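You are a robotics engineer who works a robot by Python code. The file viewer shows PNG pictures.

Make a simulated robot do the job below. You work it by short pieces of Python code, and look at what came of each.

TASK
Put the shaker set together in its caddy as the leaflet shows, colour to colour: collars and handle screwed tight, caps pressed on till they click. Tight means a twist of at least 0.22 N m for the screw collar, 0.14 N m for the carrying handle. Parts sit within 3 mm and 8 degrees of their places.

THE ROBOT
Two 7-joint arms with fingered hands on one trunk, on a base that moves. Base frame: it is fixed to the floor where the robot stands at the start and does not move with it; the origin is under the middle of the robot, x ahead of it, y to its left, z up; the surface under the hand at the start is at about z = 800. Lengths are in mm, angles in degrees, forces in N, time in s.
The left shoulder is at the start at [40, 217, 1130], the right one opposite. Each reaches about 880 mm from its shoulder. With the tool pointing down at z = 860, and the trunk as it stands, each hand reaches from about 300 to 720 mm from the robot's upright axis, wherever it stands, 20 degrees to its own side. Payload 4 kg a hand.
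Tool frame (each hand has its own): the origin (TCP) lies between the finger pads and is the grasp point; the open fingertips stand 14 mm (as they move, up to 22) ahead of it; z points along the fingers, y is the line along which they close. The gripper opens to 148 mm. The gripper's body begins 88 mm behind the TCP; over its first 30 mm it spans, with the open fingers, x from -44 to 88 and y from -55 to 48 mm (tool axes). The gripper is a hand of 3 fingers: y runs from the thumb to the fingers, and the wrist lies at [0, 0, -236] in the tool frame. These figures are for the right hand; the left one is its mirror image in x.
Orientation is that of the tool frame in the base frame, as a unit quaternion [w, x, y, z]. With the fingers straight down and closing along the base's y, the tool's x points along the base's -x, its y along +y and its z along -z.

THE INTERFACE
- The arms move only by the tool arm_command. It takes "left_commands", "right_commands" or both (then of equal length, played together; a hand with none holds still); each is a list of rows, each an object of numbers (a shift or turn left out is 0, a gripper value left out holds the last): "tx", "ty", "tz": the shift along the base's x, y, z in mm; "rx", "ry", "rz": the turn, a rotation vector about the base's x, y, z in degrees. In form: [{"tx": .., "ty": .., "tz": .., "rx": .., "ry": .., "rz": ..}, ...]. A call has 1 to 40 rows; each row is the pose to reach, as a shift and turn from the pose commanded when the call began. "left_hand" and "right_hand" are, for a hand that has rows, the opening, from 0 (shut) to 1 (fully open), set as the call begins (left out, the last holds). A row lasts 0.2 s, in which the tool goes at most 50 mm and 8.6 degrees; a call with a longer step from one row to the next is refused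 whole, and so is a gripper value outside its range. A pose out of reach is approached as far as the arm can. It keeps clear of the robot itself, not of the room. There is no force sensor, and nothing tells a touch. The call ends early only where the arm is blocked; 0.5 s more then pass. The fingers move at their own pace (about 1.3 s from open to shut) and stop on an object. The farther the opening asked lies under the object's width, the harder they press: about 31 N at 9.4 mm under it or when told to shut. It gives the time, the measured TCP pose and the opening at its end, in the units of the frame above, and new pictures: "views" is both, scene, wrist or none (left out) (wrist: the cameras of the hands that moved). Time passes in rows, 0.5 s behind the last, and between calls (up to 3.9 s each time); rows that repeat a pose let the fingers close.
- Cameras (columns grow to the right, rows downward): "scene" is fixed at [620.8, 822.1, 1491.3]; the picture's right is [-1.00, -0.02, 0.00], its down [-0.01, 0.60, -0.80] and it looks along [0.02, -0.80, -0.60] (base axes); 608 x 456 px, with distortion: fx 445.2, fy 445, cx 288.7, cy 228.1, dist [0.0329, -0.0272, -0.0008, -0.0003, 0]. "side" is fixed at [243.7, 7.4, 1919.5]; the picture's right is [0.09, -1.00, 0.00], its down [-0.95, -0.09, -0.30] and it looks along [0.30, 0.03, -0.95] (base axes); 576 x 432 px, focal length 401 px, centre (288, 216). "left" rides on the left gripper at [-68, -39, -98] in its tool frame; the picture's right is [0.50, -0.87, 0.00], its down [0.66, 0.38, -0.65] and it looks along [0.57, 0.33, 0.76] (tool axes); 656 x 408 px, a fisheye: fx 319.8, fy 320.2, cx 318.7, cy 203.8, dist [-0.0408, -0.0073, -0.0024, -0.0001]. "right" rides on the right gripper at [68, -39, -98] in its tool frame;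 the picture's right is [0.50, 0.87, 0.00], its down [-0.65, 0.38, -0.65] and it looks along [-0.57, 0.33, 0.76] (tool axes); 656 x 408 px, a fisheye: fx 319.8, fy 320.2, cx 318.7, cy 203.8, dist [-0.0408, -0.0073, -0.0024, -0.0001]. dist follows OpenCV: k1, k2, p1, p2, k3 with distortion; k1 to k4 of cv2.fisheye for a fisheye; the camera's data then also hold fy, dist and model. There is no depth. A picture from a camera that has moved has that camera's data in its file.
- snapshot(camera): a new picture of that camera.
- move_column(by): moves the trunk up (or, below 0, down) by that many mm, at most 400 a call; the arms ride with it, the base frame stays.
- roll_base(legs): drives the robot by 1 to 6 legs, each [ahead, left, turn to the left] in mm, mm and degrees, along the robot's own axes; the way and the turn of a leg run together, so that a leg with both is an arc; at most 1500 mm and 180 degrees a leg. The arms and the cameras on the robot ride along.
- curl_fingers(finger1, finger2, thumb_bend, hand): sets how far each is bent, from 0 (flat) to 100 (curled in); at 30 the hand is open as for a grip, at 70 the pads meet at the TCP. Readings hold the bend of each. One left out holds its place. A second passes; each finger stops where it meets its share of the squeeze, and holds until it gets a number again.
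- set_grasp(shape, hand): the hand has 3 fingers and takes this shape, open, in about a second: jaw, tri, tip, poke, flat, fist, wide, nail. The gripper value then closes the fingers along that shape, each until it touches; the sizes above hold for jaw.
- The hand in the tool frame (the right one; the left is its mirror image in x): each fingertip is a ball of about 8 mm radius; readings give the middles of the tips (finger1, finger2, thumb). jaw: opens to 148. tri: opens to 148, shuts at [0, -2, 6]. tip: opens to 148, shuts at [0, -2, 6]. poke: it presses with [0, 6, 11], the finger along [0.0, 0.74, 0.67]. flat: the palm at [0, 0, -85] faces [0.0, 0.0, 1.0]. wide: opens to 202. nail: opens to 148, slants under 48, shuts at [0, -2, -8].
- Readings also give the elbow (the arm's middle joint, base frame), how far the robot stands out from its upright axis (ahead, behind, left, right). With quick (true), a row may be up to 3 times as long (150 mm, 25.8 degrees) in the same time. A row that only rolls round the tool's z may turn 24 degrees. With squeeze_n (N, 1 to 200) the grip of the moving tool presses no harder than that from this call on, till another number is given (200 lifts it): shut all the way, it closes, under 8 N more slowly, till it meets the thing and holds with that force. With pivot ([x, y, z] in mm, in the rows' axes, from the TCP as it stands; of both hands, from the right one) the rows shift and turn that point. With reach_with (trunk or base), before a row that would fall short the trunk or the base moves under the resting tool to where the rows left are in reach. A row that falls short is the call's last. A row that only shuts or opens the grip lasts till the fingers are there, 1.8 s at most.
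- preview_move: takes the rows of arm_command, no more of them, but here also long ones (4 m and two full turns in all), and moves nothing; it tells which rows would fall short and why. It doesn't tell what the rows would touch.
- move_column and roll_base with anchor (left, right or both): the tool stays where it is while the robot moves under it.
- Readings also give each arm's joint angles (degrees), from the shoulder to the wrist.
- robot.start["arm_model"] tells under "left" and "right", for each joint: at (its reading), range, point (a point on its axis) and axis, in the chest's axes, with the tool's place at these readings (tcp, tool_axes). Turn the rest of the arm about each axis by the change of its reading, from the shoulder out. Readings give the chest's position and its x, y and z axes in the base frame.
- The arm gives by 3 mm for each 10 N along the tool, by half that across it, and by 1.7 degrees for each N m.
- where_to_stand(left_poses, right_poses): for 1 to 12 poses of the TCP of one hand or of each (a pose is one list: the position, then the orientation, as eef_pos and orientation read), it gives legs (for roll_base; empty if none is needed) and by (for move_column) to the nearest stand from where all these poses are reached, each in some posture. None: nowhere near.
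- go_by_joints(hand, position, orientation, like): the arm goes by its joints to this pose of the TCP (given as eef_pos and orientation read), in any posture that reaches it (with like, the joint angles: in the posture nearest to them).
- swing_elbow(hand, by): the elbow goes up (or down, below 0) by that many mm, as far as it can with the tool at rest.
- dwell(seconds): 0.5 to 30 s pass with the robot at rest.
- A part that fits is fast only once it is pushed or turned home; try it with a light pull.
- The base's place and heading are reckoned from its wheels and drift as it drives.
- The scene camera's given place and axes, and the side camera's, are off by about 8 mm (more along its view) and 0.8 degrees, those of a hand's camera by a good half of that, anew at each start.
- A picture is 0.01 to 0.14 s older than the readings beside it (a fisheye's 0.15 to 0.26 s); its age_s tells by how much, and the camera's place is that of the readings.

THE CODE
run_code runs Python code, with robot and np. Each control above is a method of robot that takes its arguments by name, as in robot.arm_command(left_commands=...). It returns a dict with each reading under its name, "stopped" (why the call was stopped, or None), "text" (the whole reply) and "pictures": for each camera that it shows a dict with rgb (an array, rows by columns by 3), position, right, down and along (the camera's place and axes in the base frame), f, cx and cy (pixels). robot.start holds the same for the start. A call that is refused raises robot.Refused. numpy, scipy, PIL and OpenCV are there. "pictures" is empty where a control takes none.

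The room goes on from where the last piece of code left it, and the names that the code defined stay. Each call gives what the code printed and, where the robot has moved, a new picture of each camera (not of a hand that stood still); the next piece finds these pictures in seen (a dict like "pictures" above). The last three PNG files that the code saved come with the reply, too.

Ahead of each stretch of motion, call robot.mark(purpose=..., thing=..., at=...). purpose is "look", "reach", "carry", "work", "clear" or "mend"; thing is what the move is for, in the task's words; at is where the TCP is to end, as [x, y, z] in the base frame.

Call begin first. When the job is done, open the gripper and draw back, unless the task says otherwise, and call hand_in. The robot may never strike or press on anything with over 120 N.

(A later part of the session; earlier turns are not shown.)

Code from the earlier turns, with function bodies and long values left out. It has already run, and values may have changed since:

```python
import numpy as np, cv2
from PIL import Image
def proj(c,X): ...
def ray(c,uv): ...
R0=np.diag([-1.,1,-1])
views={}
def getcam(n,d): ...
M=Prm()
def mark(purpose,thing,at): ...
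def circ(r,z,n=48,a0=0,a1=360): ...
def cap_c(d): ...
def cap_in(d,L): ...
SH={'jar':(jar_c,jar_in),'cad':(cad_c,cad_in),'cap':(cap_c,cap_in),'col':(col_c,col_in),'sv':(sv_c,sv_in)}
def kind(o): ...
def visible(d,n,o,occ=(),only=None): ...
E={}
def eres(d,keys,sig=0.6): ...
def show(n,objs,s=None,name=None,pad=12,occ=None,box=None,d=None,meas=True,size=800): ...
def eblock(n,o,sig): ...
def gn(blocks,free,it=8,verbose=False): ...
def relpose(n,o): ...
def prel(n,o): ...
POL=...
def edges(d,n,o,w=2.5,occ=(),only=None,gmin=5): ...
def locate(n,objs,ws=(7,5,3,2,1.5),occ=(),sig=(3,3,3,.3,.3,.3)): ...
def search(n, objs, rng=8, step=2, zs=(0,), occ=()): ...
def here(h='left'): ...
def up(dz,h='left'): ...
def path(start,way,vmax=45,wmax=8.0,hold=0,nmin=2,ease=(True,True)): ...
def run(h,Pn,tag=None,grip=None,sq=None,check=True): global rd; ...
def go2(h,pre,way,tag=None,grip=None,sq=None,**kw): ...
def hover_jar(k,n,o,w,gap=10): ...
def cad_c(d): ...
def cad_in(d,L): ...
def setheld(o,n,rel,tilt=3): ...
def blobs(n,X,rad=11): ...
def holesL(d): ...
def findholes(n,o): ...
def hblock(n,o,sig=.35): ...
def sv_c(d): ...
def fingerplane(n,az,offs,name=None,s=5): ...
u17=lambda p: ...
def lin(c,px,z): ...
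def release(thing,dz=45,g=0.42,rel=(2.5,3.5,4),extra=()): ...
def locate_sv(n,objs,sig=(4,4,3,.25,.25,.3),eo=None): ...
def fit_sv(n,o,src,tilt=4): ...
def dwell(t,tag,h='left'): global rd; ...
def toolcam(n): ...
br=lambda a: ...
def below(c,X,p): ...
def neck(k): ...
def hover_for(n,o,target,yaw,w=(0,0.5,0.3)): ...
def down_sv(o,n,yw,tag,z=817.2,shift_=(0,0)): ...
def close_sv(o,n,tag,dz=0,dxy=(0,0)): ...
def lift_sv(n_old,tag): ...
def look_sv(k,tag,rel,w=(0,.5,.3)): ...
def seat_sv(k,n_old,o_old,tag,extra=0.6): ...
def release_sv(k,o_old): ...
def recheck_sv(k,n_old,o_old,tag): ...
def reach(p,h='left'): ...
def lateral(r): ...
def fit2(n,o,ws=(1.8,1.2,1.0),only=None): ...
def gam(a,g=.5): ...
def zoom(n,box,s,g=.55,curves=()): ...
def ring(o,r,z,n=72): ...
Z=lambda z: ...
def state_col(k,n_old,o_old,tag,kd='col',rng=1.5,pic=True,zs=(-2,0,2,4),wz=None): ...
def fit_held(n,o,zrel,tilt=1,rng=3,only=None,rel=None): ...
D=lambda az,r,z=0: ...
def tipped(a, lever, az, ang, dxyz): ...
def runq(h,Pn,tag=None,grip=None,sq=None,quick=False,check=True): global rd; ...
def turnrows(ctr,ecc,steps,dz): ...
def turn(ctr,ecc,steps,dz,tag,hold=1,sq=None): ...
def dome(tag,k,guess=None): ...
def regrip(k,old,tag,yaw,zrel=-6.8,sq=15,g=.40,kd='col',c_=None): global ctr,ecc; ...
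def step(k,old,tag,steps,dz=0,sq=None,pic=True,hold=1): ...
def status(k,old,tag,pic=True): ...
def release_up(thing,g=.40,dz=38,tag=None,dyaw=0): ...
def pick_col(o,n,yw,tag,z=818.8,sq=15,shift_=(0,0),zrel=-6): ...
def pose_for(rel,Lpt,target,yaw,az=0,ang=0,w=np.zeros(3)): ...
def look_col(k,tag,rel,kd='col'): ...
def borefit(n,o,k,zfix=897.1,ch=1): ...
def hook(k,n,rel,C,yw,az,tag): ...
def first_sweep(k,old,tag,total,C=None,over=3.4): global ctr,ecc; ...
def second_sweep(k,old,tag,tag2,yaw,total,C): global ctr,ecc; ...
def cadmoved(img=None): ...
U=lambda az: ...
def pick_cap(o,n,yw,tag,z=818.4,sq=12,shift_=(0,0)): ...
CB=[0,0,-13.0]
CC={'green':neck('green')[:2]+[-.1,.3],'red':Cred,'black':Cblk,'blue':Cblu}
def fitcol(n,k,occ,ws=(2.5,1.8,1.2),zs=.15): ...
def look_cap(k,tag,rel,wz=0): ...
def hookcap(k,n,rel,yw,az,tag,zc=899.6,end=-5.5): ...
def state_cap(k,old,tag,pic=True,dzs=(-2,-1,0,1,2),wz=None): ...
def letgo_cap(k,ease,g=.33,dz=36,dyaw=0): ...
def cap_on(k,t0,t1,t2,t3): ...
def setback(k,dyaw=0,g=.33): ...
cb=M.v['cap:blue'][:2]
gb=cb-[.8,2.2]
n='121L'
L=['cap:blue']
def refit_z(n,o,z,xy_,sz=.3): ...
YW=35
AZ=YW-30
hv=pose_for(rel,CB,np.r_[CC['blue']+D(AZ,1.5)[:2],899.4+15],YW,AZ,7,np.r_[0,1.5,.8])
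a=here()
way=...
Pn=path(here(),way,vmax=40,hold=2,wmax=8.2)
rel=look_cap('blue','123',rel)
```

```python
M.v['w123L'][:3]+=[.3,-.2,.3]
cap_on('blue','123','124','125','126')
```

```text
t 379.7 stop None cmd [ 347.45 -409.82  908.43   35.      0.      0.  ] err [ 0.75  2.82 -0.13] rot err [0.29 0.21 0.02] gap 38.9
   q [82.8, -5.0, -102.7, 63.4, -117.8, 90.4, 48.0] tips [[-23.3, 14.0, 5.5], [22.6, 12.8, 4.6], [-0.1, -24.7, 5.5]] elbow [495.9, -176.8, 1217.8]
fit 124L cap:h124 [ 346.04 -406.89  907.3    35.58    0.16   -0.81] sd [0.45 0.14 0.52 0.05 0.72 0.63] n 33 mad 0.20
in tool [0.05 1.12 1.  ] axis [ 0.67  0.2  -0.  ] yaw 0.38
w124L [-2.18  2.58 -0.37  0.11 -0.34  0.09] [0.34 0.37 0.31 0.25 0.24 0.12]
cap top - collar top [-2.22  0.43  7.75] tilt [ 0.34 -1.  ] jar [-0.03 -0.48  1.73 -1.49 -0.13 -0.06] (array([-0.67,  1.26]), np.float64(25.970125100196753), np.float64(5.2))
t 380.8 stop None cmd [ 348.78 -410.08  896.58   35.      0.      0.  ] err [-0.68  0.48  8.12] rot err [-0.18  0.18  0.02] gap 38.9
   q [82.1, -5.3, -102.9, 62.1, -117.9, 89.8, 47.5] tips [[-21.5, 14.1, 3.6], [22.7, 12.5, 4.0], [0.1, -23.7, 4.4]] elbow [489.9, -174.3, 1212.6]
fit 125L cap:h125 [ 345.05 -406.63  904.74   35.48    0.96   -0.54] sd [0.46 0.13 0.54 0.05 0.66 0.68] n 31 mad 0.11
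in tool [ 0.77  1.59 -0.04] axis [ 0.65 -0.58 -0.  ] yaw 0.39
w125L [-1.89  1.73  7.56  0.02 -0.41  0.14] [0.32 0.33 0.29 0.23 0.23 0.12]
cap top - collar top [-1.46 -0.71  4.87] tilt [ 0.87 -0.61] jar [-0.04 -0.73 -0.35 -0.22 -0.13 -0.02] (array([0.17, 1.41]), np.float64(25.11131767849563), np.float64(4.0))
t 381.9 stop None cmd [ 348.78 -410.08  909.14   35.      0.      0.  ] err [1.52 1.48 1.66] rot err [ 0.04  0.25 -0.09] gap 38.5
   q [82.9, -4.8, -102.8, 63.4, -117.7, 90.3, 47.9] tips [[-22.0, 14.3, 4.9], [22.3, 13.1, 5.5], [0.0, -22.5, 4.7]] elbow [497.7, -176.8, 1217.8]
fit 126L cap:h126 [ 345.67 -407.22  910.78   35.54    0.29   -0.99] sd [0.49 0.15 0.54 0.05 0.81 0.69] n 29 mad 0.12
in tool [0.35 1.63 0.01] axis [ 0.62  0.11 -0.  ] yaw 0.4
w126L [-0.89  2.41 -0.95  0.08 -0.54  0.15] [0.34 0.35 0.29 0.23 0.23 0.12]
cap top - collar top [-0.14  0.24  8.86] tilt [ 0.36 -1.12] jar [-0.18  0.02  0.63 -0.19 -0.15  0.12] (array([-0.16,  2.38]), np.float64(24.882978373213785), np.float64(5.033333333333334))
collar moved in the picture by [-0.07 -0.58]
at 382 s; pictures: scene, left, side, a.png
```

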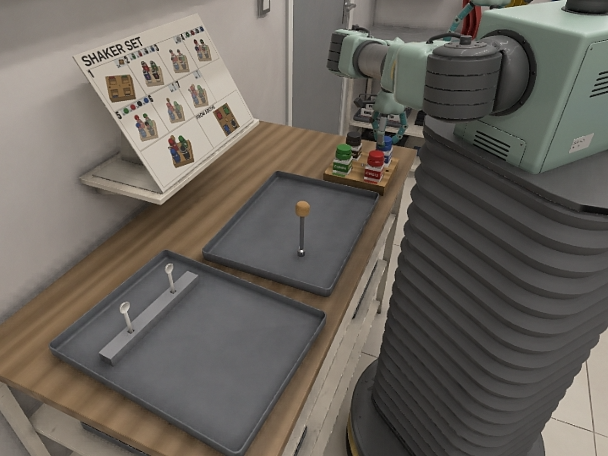

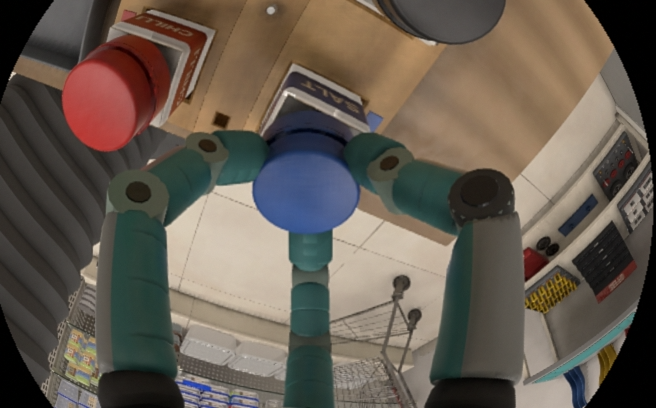

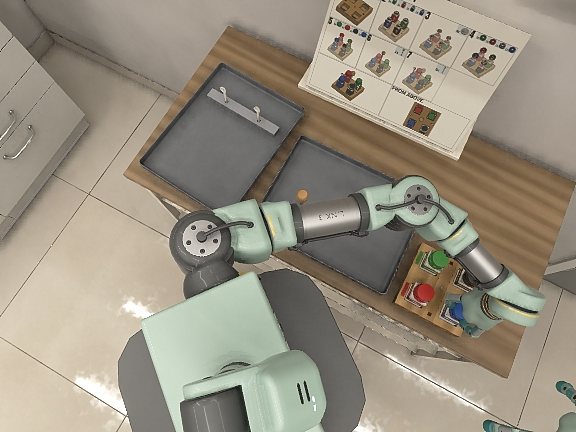

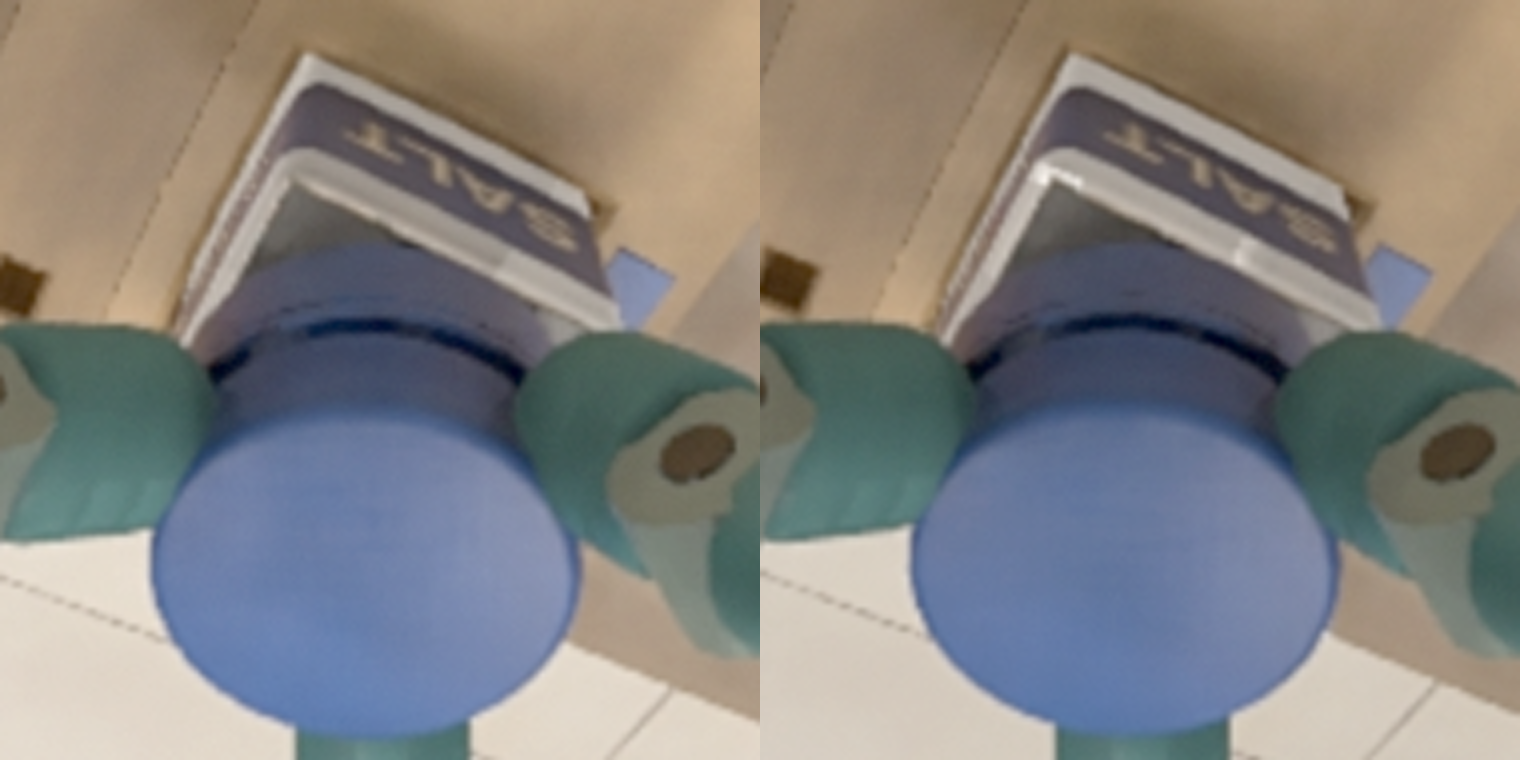

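```python
from PIL import Image
sc=robot.snapshot(camera='scene')['pictures']['scene']; sd=robot.snapshot(camera='side')['pictures']['side']
Image.fromarray(cv2.resize(sc['rgb'],None,fx=2,fy=2,interpolation=cv2.INTER_CUBIC)).save('sc.png')
Image.fromarray(cv2.resize(sd['rgb'],None,fx=2,fy=2,interpolation=cv2.INTER_CUBIC)).save('sd.png')
print(M.v['foot'],M.v['knob'])
tiles=[]
for n in sorted([k for k in views if k.endswith('L')],key=lambda s:int(s[:-1])):
    c=getcam(n,M.v); P=proj(c,np.array([[596.6,4.8,803.],[596.8,4.2,950.]]))
    Xc=np.array([596.6,4.8,880.])-views[n]['position']
    if (np.array(views[n]['along'])@Xc>0) and np.all((P>0)&(P<[656,408])): print(n,np.round(P).tolist(),round(np.linalg.norm(Xc)))
```

```text
[596.65   4.8  808.55] [596.79   4.24 934.96]
1L [[235.0, 185.0], [216.0, 248.0]] 516
2L [[469.0, 220.0], [511.0, 332.0]] 343
3L [[493.0, 268.0], [533.0, 400.0]] 309
4L [[493.0, 268.0], [534.0, 401.0]] 309
5L [[482.0, 241.0], [525.0, 364.0]] 323
9L [[306.0, 303.0], [304.0, 398.0]] 441
13L [[309.0, 296.0], [308.0, 394.0]] 423
17L [[367.0, 317.0], [374.0, 403.0]] 493
66L [[62.0, 255.0], [25.0, 346.0]] 441
68L [[536.0, 285.0], [566.0, 376.0]] 453
94L [[131.0, 164.0], [32.0, 375.0]] 172
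98L [[621.0, 236.0], [655.0, 313.0]] 523
104L [[151.0, 319.0], [122.0, 404.0]] 460
105L [[152.0, 305.0], [129.0, 395.0]] 464
106L [[151.0, 307.0], [128.0, 396.0]] 463
107L [[151.0, 304.0], [128.0, 394.0]] 466
108L [[151.0, 307.0], [127.0, 397.0]] 462
121L [[158.0, 169.0], [61.0, 407.0]] 154
at 382 s; pictures: sc.png, sd.png
```

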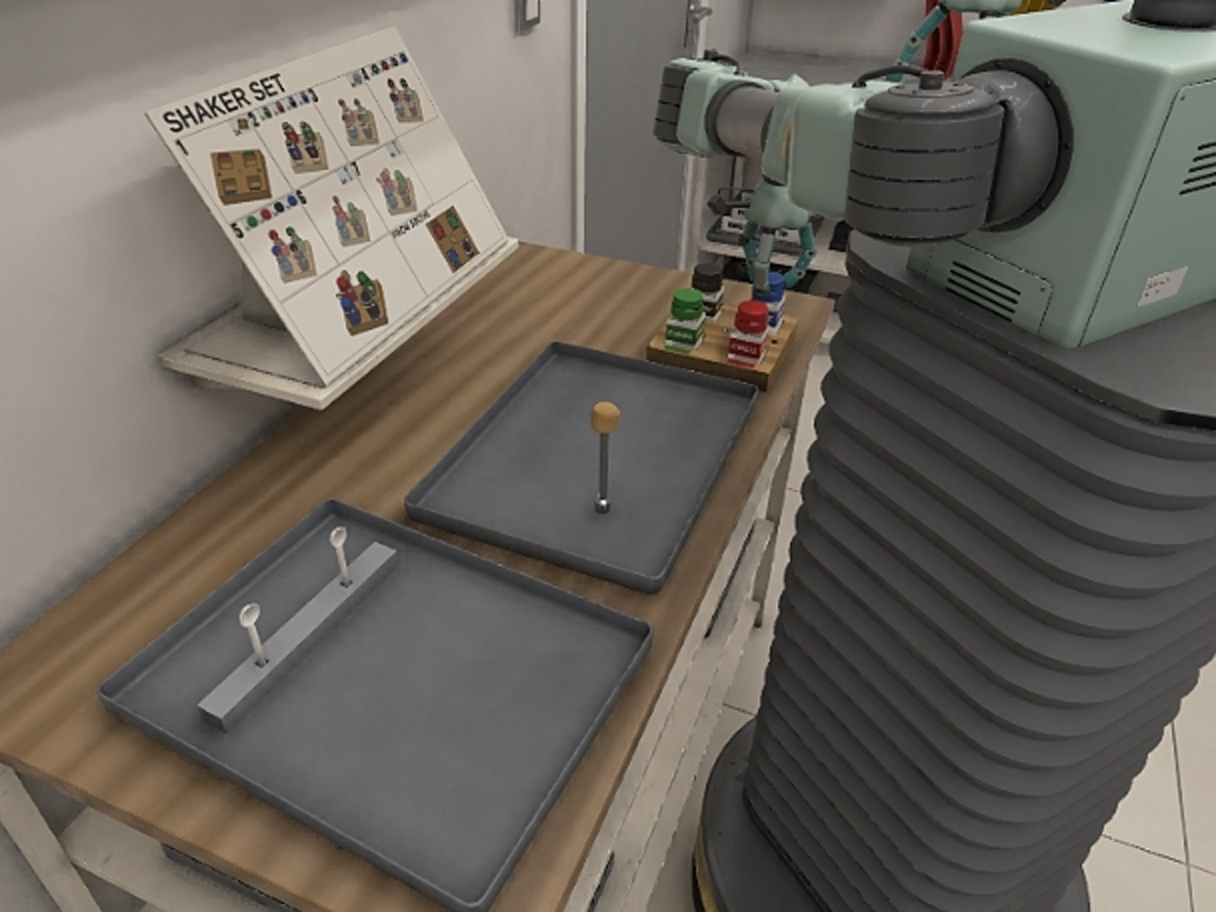

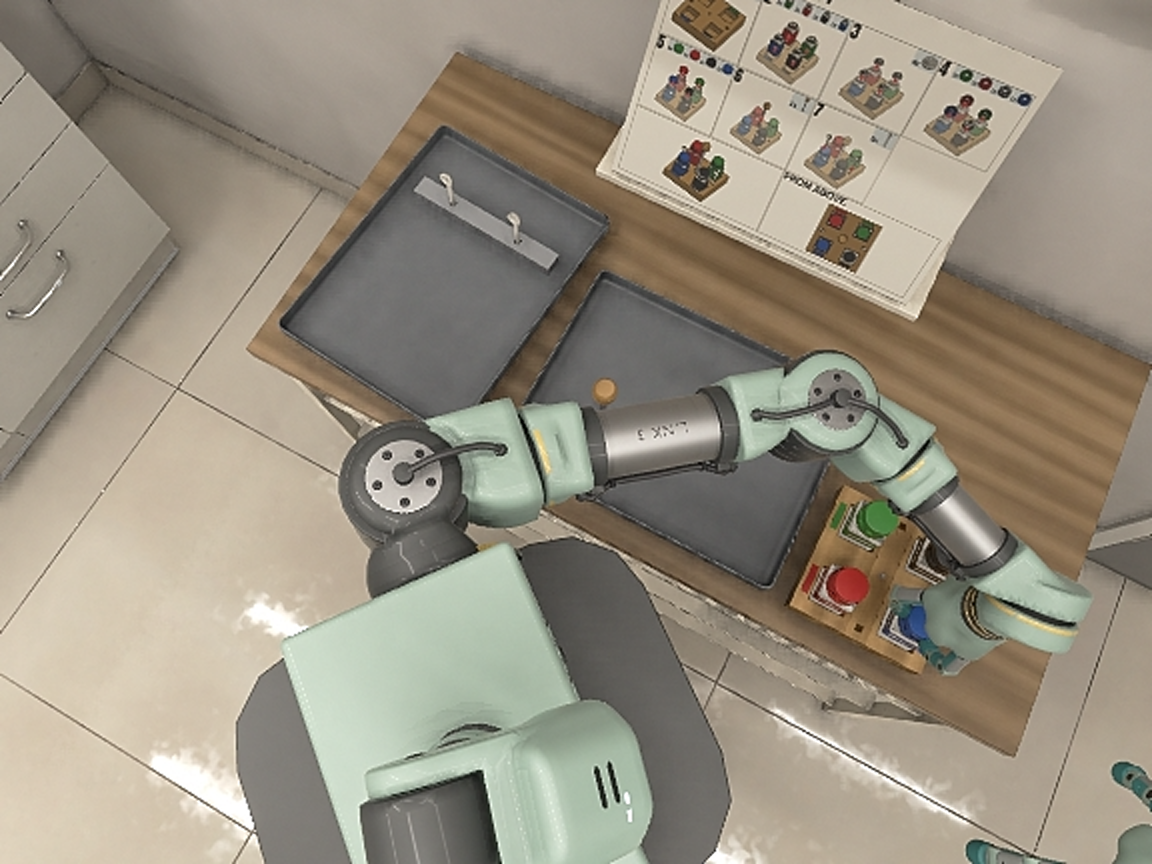

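```python
def hcurves(x,y):
    cs=[]
    for r,z in [(9,803.2),(9,813),(4,820),(4,918),(16,935),(12,950),(12,920)]:
        cs.append((circ(r,z,24)[0]+[x,y,0],(255,0,0)))
    return cs
T=[]
for n in ['94L','121L','115L','116L']:
    c=getcam(n,M.v); print(n,np.round(proj(c,np.array([[596.6,4.8,803.],[596.8,4.2,935.]]))).tolist(), np.round(M.v['w'+n],1))
a=zoom('94L',(0,140,200,408),3.4); b=zoom('121L',(0,140,200,408),3.4)
Image.fromarray(np.hstack([a,b])).save('h1.png')
Image.fromarray(np.vstack([cv2.resize(gam(views[n]['rgb'],.6),None,fx=1.5,fy=1.5) for n in ['115L','116L']])).save('h2.png')
```

```text
94L [[131.0, 164.0], [39.0, 348.0]] [-0.   2.2 -1.   0.2  0.2  0.1]
121L [[158.0, 169.0], [67.0, 377.0]] [0.5 3.4 1.2 0.  0.  0. ]
115L [[375.0, 225.0], [403.0, 436.0]] [ 1.4  2.4  1.1 -0.   0.   0.2]
116L [[384.0, 264.0], [409.0, 496.0]] [ 1.4  2.4  1.1 -0.   0.   0.2]
at 382 s; pictures: h1.png, h2.png
```

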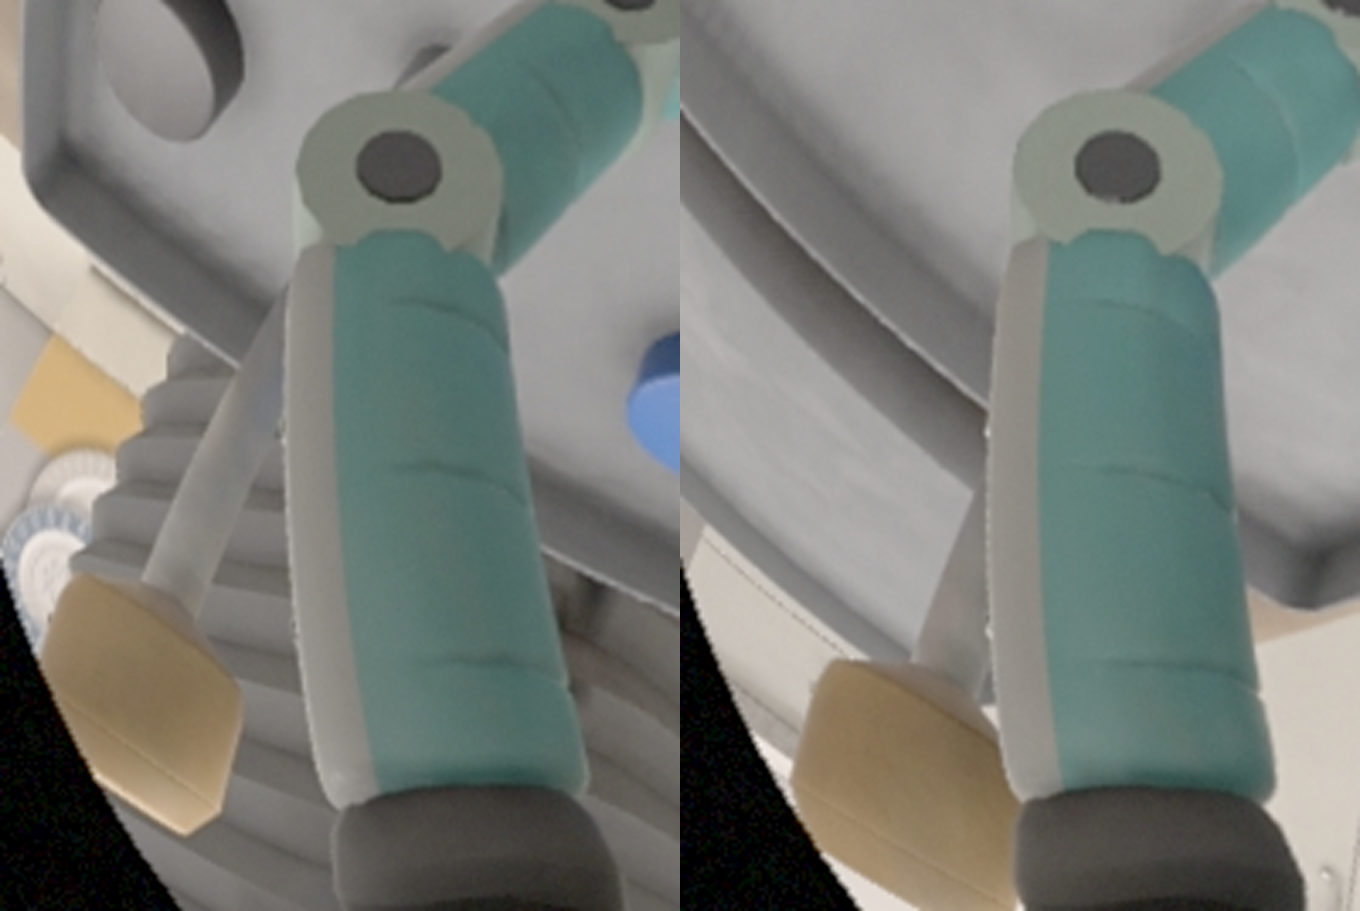

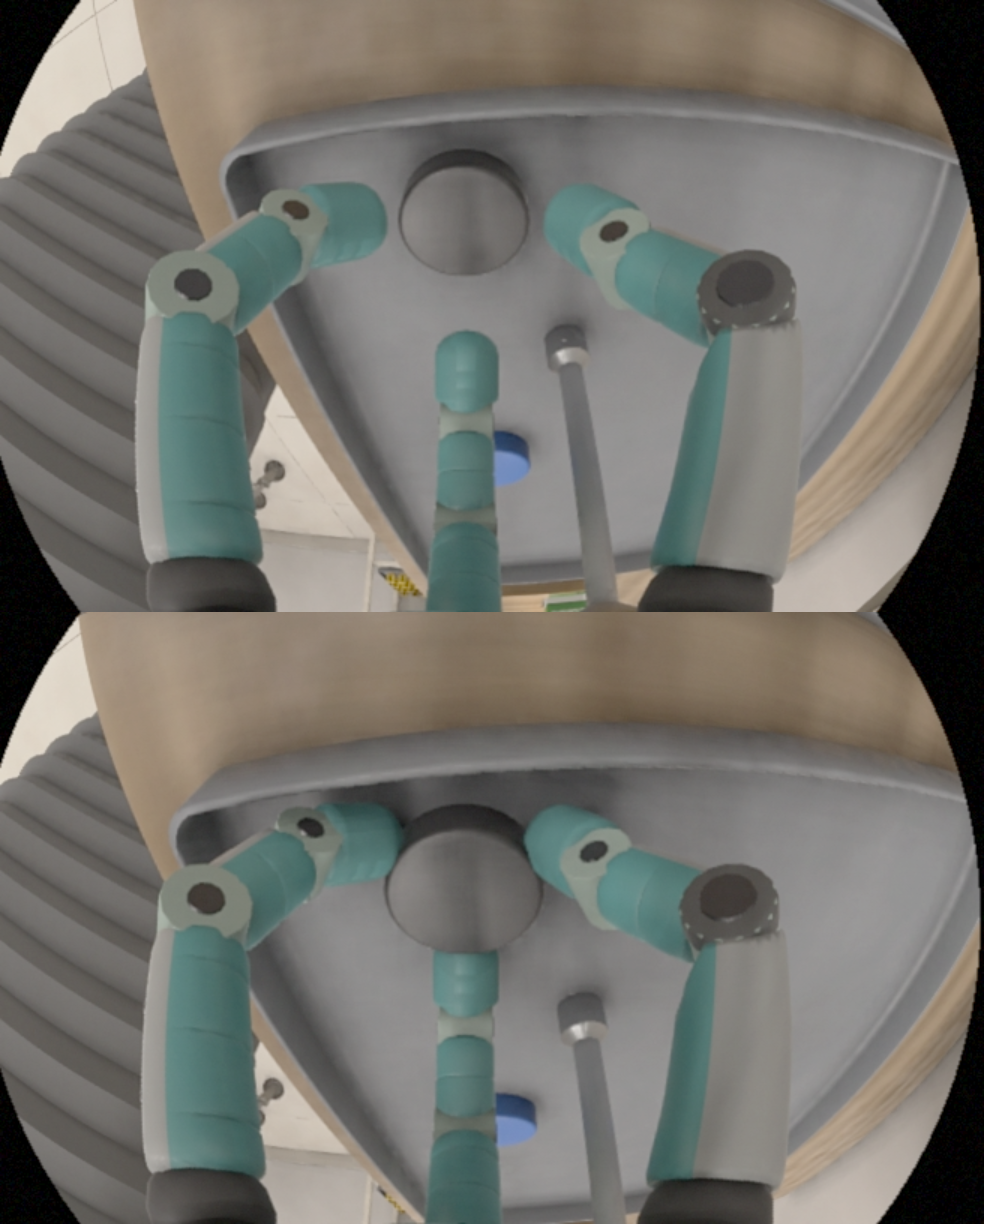

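```python
a=zoom('94L',(0,290,110,400),8,g=.7); b=zoom('121L',(0,298,110,408),8,g=.7)
Image.fromarray(np.hstack([a,b])).save('h1.png')
a=zoom('116L',(350,240,430,320),10,g=.7); b=zoom('115L',(340,200,420,280),10,g=.7)
Image.fromarray(np.hstack([a,b])).save('h2.png')
a=zoom('66L',(0,240,130,370),6,g=.7); b=zoom('2L',(430,210,560,340),6,g=.7)
Image.fromarray(np.hstack([a,b])).save('h3.png')
print(getcam('94L',M.v).keys())
import inspect
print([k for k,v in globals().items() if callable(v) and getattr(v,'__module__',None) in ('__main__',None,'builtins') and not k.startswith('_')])
```

```text
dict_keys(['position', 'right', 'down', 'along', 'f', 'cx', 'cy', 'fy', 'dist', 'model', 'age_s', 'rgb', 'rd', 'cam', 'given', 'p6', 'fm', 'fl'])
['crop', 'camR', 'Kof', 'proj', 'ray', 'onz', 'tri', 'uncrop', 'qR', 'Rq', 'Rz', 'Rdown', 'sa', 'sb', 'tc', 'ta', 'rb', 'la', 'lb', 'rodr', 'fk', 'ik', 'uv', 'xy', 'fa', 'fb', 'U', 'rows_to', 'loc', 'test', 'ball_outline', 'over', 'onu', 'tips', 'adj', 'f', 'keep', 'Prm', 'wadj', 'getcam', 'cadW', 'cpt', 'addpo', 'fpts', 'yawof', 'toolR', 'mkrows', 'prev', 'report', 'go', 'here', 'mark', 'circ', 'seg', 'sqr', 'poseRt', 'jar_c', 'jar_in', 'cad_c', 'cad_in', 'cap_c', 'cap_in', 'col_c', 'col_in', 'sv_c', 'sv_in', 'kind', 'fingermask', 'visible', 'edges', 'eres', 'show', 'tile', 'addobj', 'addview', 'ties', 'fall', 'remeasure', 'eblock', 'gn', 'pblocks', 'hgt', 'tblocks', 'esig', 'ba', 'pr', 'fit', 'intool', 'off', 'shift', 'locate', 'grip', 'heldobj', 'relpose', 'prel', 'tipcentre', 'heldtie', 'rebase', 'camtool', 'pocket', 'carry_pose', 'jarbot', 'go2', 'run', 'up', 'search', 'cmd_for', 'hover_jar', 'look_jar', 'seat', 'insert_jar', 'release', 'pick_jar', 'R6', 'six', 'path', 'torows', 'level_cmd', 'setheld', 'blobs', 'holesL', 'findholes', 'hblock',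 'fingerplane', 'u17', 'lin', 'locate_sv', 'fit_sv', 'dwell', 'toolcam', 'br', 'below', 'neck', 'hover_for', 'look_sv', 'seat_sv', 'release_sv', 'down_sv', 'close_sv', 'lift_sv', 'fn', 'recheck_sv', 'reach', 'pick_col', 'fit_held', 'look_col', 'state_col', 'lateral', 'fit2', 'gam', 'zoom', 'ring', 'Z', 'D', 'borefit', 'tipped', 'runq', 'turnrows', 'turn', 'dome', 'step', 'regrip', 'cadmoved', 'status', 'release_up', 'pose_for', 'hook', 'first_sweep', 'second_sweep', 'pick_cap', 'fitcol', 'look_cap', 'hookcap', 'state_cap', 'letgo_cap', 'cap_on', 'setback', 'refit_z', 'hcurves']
at 382 s; pictures: h1.png, h2.png, h3.png
```

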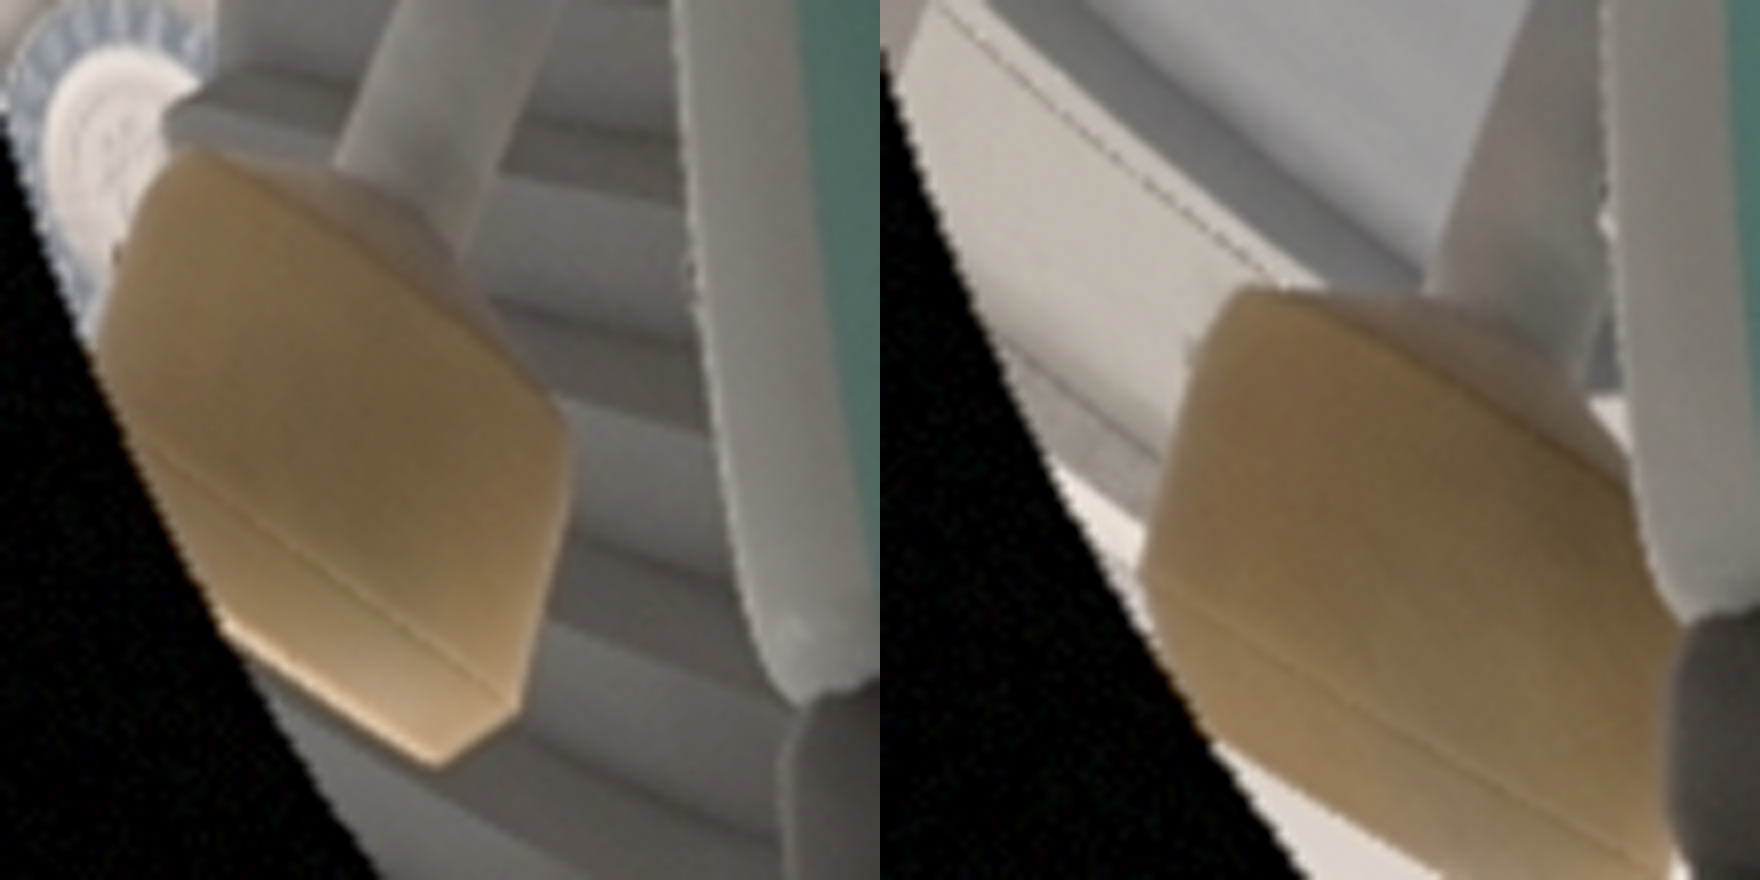

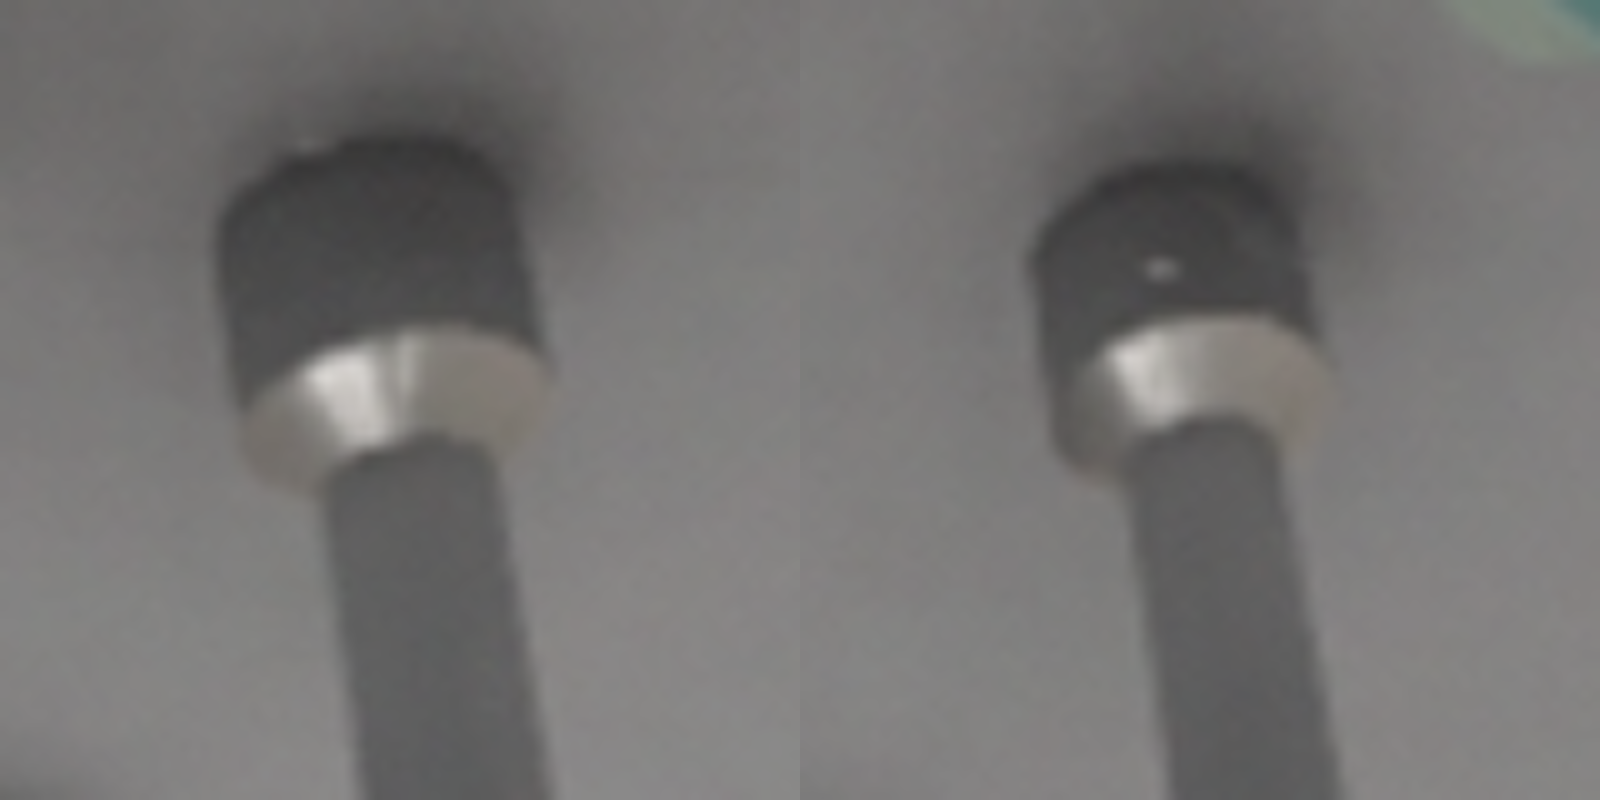

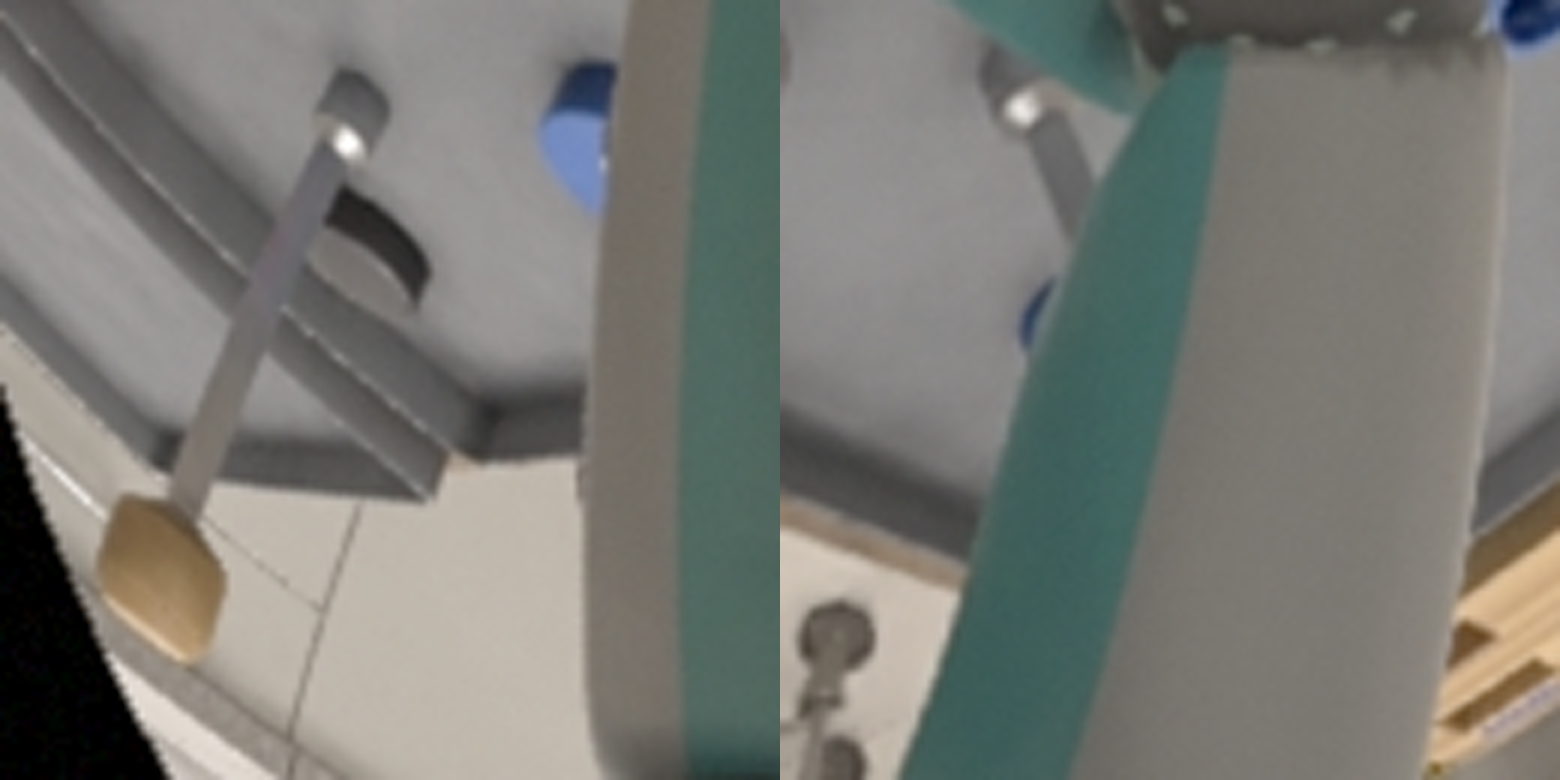

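```python
def rz(n,px,ax):
    c=getcam(n,M.v); d=ray(c,np.array(px,float)); d=np.array(d).ravel(); p=np.array(c['position'])
    t=((ax-p[:2])@d[:2])/(d[:2]@d[:2]); X=p+t*d; s=np.sign(d[0]*(X[1]-ax[1])-d[1]*(X[0]-ax[0]))
    return round(float(s*np.linalg.norm(X[:2]-ax)),1),round(float(X[2]),1)
ax=np.array([596.7,4.6])
def uz(p,x0,y0,s,xo=0): return ((p[0]-xo+.5)/s-.5+x0,(p[1]+.5)/s-.5+y0)
print('94',[rz('94L',uz(p,0,290,8),ax) for p in [(178,150),(98,360),(222,632),(440,770),(520,712),(572,435),(458,262),(335,165),(400,0),(560,0)]])
print('121',[rz('121L',uz(p,0,298,8,880),ax) for p in [(1240,288),(1140,578),(1215,745),(1425,293),(1578,385),(1530,0)]])
print('116',[rz('116L',uz(p,350,240,10),ax) for p in [(215,240),(240,440),(510,185),(552,385),(325,490),(495,460),(362,799),(552,799)]])
print('115',[rz('115L',uz(p,340,200,10,800),ax) for p in [(1030,260),(1055,440),(1295,215),(1335,385),(1125,470),(1280,445),(1172,799),(1345,799)]])
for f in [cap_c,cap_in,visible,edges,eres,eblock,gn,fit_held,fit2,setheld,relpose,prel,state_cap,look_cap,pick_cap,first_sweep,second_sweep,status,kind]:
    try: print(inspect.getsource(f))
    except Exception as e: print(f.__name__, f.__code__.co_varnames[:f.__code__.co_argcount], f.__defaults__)
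print(SH.keys(), POL)
```

```text
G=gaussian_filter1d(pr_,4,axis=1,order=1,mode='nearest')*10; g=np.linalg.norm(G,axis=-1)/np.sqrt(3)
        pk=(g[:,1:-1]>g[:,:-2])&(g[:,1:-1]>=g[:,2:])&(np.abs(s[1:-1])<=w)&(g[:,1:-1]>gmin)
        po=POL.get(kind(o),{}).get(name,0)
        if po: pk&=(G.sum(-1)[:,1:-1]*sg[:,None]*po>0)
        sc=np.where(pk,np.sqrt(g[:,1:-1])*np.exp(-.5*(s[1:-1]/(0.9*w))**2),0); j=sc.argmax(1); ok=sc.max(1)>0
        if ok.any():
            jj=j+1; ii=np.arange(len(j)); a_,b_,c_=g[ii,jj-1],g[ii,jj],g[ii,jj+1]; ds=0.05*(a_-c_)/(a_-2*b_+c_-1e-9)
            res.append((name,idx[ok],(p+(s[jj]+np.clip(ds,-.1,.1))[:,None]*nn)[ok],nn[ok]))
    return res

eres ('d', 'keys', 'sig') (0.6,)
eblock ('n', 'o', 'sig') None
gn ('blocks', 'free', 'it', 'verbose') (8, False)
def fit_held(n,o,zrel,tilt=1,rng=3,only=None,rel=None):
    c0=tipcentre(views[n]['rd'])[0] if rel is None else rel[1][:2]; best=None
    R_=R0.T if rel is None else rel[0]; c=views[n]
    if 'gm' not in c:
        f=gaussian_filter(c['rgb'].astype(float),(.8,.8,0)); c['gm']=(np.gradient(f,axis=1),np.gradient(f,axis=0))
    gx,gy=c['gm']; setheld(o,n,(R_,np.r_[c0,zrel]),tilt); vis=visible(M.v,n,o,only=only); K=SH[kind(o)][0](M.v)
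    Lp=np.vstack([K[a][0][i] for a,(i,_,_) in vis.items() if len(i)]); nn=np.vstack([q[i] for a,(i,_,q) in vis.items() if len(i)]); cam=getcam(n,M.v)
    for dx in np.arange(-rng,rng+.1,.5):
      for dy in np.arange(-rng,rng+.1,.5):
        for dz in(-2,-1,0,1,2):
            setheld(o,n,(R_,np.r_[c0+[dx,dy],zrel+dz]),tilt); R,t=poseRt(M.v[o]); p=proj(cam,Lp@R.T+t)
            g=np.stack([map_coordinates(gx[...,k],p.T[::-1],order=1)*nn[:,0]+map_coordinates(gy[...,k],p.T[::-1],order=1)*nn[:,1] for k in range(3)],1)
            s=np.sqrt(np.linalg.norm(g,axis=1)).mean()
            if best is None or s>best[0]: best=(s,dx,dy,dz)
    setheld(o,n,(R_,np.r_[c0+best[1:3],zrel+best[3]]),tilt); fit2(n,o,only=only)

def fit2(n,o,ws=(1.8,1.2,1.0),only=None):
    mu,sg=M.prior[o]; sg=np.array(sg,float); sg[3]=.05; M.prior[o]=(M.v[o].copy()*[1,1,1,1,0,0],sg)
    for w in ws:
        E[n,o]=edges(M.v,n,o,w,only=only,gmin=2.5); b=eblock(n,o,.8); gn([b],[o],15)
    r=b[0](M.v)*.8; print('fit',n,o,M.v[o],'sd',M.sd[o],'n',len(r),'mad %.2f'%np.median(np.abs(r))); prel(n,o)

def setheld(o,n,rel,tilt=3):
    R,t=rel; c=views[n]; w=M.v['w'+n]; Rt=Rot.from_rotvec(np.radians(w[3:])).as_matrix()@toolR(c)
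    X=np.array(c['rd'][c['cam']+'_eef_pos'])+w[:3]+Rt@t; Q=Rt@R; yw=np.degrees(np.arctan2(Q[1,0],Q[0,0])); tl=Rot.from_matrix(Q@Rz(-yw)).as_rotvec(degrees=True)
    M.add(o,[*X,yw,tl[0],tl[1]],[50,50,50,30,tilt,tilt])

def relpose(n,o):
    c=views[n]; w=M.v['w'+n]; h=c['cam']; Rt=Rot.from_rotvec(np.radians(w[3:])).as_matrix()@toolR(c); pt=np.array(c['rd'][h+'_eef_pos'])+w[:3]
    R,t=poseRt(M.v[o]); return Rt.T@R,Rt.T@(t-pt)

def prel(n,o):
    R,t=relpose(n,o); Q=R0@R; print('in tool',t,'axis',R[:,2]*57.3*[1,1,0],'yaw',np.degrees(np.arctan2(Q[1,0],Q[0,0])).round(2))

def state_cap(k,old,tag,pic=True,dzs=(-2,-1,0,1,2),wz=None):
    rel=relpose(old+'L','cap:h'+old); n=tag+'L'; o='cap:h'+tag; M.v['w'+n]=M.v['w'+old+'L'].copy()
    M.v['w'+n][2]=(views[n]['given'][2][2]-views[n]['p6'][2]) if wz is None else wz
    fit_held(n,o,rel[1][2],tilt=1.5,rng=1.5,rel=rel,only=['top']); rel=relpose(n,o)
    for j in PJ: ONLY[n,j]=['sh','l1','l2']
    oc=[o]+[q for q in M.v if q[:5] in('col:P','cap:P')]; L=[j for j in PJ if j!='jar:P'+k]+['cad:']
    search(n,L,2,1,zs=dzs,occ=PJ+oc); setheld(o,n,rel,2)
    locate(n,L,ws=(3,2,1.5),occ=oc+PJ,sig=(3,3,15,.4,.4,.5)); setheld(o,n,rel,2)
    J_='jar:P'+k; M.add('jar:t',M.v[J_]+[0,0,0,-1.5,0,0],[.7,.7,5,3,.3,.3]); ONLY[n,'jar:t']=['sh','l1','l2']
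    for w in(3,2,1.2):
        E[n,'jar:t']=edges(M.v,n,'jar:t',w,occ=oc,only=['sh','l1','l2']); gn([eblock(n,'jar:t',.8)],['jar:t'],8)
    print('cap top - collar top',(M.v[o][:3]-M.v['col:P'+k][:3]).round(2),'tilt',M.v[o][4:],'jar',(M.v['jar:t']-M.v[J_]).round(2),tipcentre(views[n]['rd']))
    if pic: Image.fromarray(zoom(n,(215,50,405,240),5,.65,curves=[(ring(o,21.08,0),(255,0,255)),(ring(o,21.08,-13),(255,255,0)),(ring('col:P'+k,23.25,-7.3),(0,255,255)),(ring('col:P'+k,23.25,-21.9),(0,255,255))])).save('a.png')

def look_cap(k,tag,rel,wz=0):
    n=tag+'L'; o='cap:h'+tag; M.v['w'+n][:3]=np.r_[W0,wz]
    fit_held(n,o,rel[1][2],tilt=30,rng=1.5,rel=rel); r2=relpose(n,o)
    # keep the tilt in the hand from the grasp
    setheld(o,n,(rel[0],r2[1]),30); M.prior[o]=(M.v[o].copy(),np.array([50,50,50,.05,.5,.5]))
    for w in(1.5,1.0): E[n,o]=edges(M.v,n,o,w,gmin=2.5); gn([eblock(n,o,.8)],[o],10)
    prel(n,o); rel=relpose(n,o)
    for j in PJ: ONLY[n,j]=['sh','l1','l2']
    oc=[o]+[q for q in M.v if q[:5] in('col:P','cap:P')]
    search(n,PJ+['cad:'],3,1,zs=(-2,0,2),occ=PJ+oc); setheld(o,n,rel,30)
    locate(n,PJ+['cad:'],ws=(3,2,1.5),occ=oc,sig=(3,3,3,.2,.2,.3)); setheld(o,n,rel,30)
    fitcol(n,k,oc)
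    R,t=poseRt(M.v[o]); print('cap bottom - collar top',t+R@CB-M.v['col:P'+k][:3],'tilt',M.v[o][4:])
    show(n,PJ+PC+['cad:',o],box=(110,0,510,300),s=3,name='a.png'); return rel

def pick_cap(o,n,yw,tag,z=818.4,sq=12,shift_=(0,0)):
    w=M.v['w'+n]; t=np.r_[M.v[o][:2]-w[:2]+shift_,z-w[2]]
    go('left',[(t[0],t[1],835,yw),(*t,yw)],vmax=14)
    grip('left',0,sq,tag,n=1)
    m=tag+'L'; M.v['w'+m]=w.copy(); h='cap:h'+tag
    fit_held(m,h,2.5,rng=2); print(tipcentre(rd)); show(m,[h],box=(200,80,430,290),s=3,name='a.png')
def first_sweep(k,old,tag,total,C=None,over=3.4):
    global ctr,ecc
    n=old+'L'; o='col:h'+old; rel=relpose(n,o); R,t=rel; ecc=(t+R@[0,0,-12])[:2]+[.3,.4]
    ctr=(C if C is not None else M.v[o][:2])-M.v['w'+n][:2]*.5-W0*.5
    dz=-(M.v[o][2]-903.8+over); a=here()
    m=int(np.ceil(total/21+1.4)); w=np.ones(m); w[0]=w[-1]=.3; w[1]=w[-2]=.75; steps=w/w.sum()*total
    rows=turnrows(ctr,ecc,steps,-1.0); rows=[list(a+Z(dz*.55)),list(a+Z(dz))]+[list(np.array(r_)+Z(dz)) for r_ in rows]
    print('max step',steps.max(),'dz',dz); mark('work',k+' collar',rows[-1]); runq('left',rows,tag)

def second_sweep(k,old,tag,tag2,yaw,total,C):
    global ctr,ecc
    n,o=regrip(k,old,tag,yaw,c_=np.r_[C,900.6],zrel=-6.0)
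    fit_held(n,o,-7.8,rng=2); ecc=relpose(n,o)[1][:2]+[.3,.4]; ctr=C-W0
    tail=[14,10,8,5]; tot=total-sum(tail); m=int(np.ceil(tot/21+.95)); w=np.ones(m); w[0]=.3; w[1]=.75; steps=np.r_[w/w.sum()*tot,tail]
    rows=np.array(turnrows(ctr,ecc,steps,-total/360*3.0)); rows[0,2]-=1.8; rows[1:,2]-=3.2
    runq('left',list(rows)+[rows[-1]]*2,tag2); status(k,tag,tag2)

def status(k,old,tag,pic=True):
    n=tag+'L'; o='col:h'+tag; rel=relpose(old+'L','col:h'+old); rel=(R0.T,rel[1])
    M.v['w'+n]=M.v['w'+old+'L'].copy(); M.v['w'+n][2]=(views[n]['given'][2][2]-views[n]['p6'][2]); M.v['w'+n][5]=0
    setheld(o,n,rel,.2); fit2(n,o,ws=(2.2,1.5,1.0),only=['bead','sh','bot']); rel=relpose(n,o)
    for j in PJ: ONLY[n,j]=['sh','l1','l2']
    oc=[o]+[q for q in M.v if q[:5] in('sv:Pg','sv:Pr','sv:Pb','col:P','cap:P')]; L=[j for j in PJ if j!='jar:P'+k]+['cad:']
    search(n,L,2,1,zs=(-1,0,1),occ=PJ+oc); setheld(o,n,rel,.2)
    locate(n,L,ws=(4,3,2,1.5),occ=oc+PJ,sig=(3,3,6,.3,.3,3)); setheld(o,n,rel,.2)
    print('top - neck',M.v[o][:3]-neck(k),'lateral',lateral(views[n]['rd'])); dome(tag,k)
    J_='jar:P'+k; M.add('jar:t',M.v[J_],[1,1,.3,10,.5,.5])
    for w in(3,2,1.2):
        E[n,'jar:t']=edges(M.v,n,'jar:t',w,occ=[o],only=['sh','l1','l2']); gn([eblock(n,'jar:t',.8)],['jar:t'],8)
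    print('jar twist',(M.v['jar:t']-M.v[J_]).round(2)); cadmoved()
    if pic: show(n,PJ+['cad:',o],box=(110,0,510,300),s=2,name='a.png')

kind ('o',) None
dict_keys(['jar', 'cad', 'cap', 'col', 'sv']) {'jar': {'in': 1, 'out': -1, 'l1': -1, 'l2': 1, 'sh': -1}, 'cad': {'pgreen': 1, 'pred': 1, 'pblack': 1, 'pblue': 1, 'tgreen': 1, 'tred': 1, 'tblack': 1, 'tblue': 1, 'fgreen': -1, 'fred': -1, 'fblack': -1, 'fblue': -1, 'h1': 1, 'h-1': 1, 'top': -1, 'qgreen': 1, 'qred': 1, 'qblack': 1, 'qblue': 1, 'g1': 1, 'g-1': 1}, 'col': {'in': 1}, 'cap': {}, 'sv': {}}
at 382 s; pictures: none, as the robot has not moved
```

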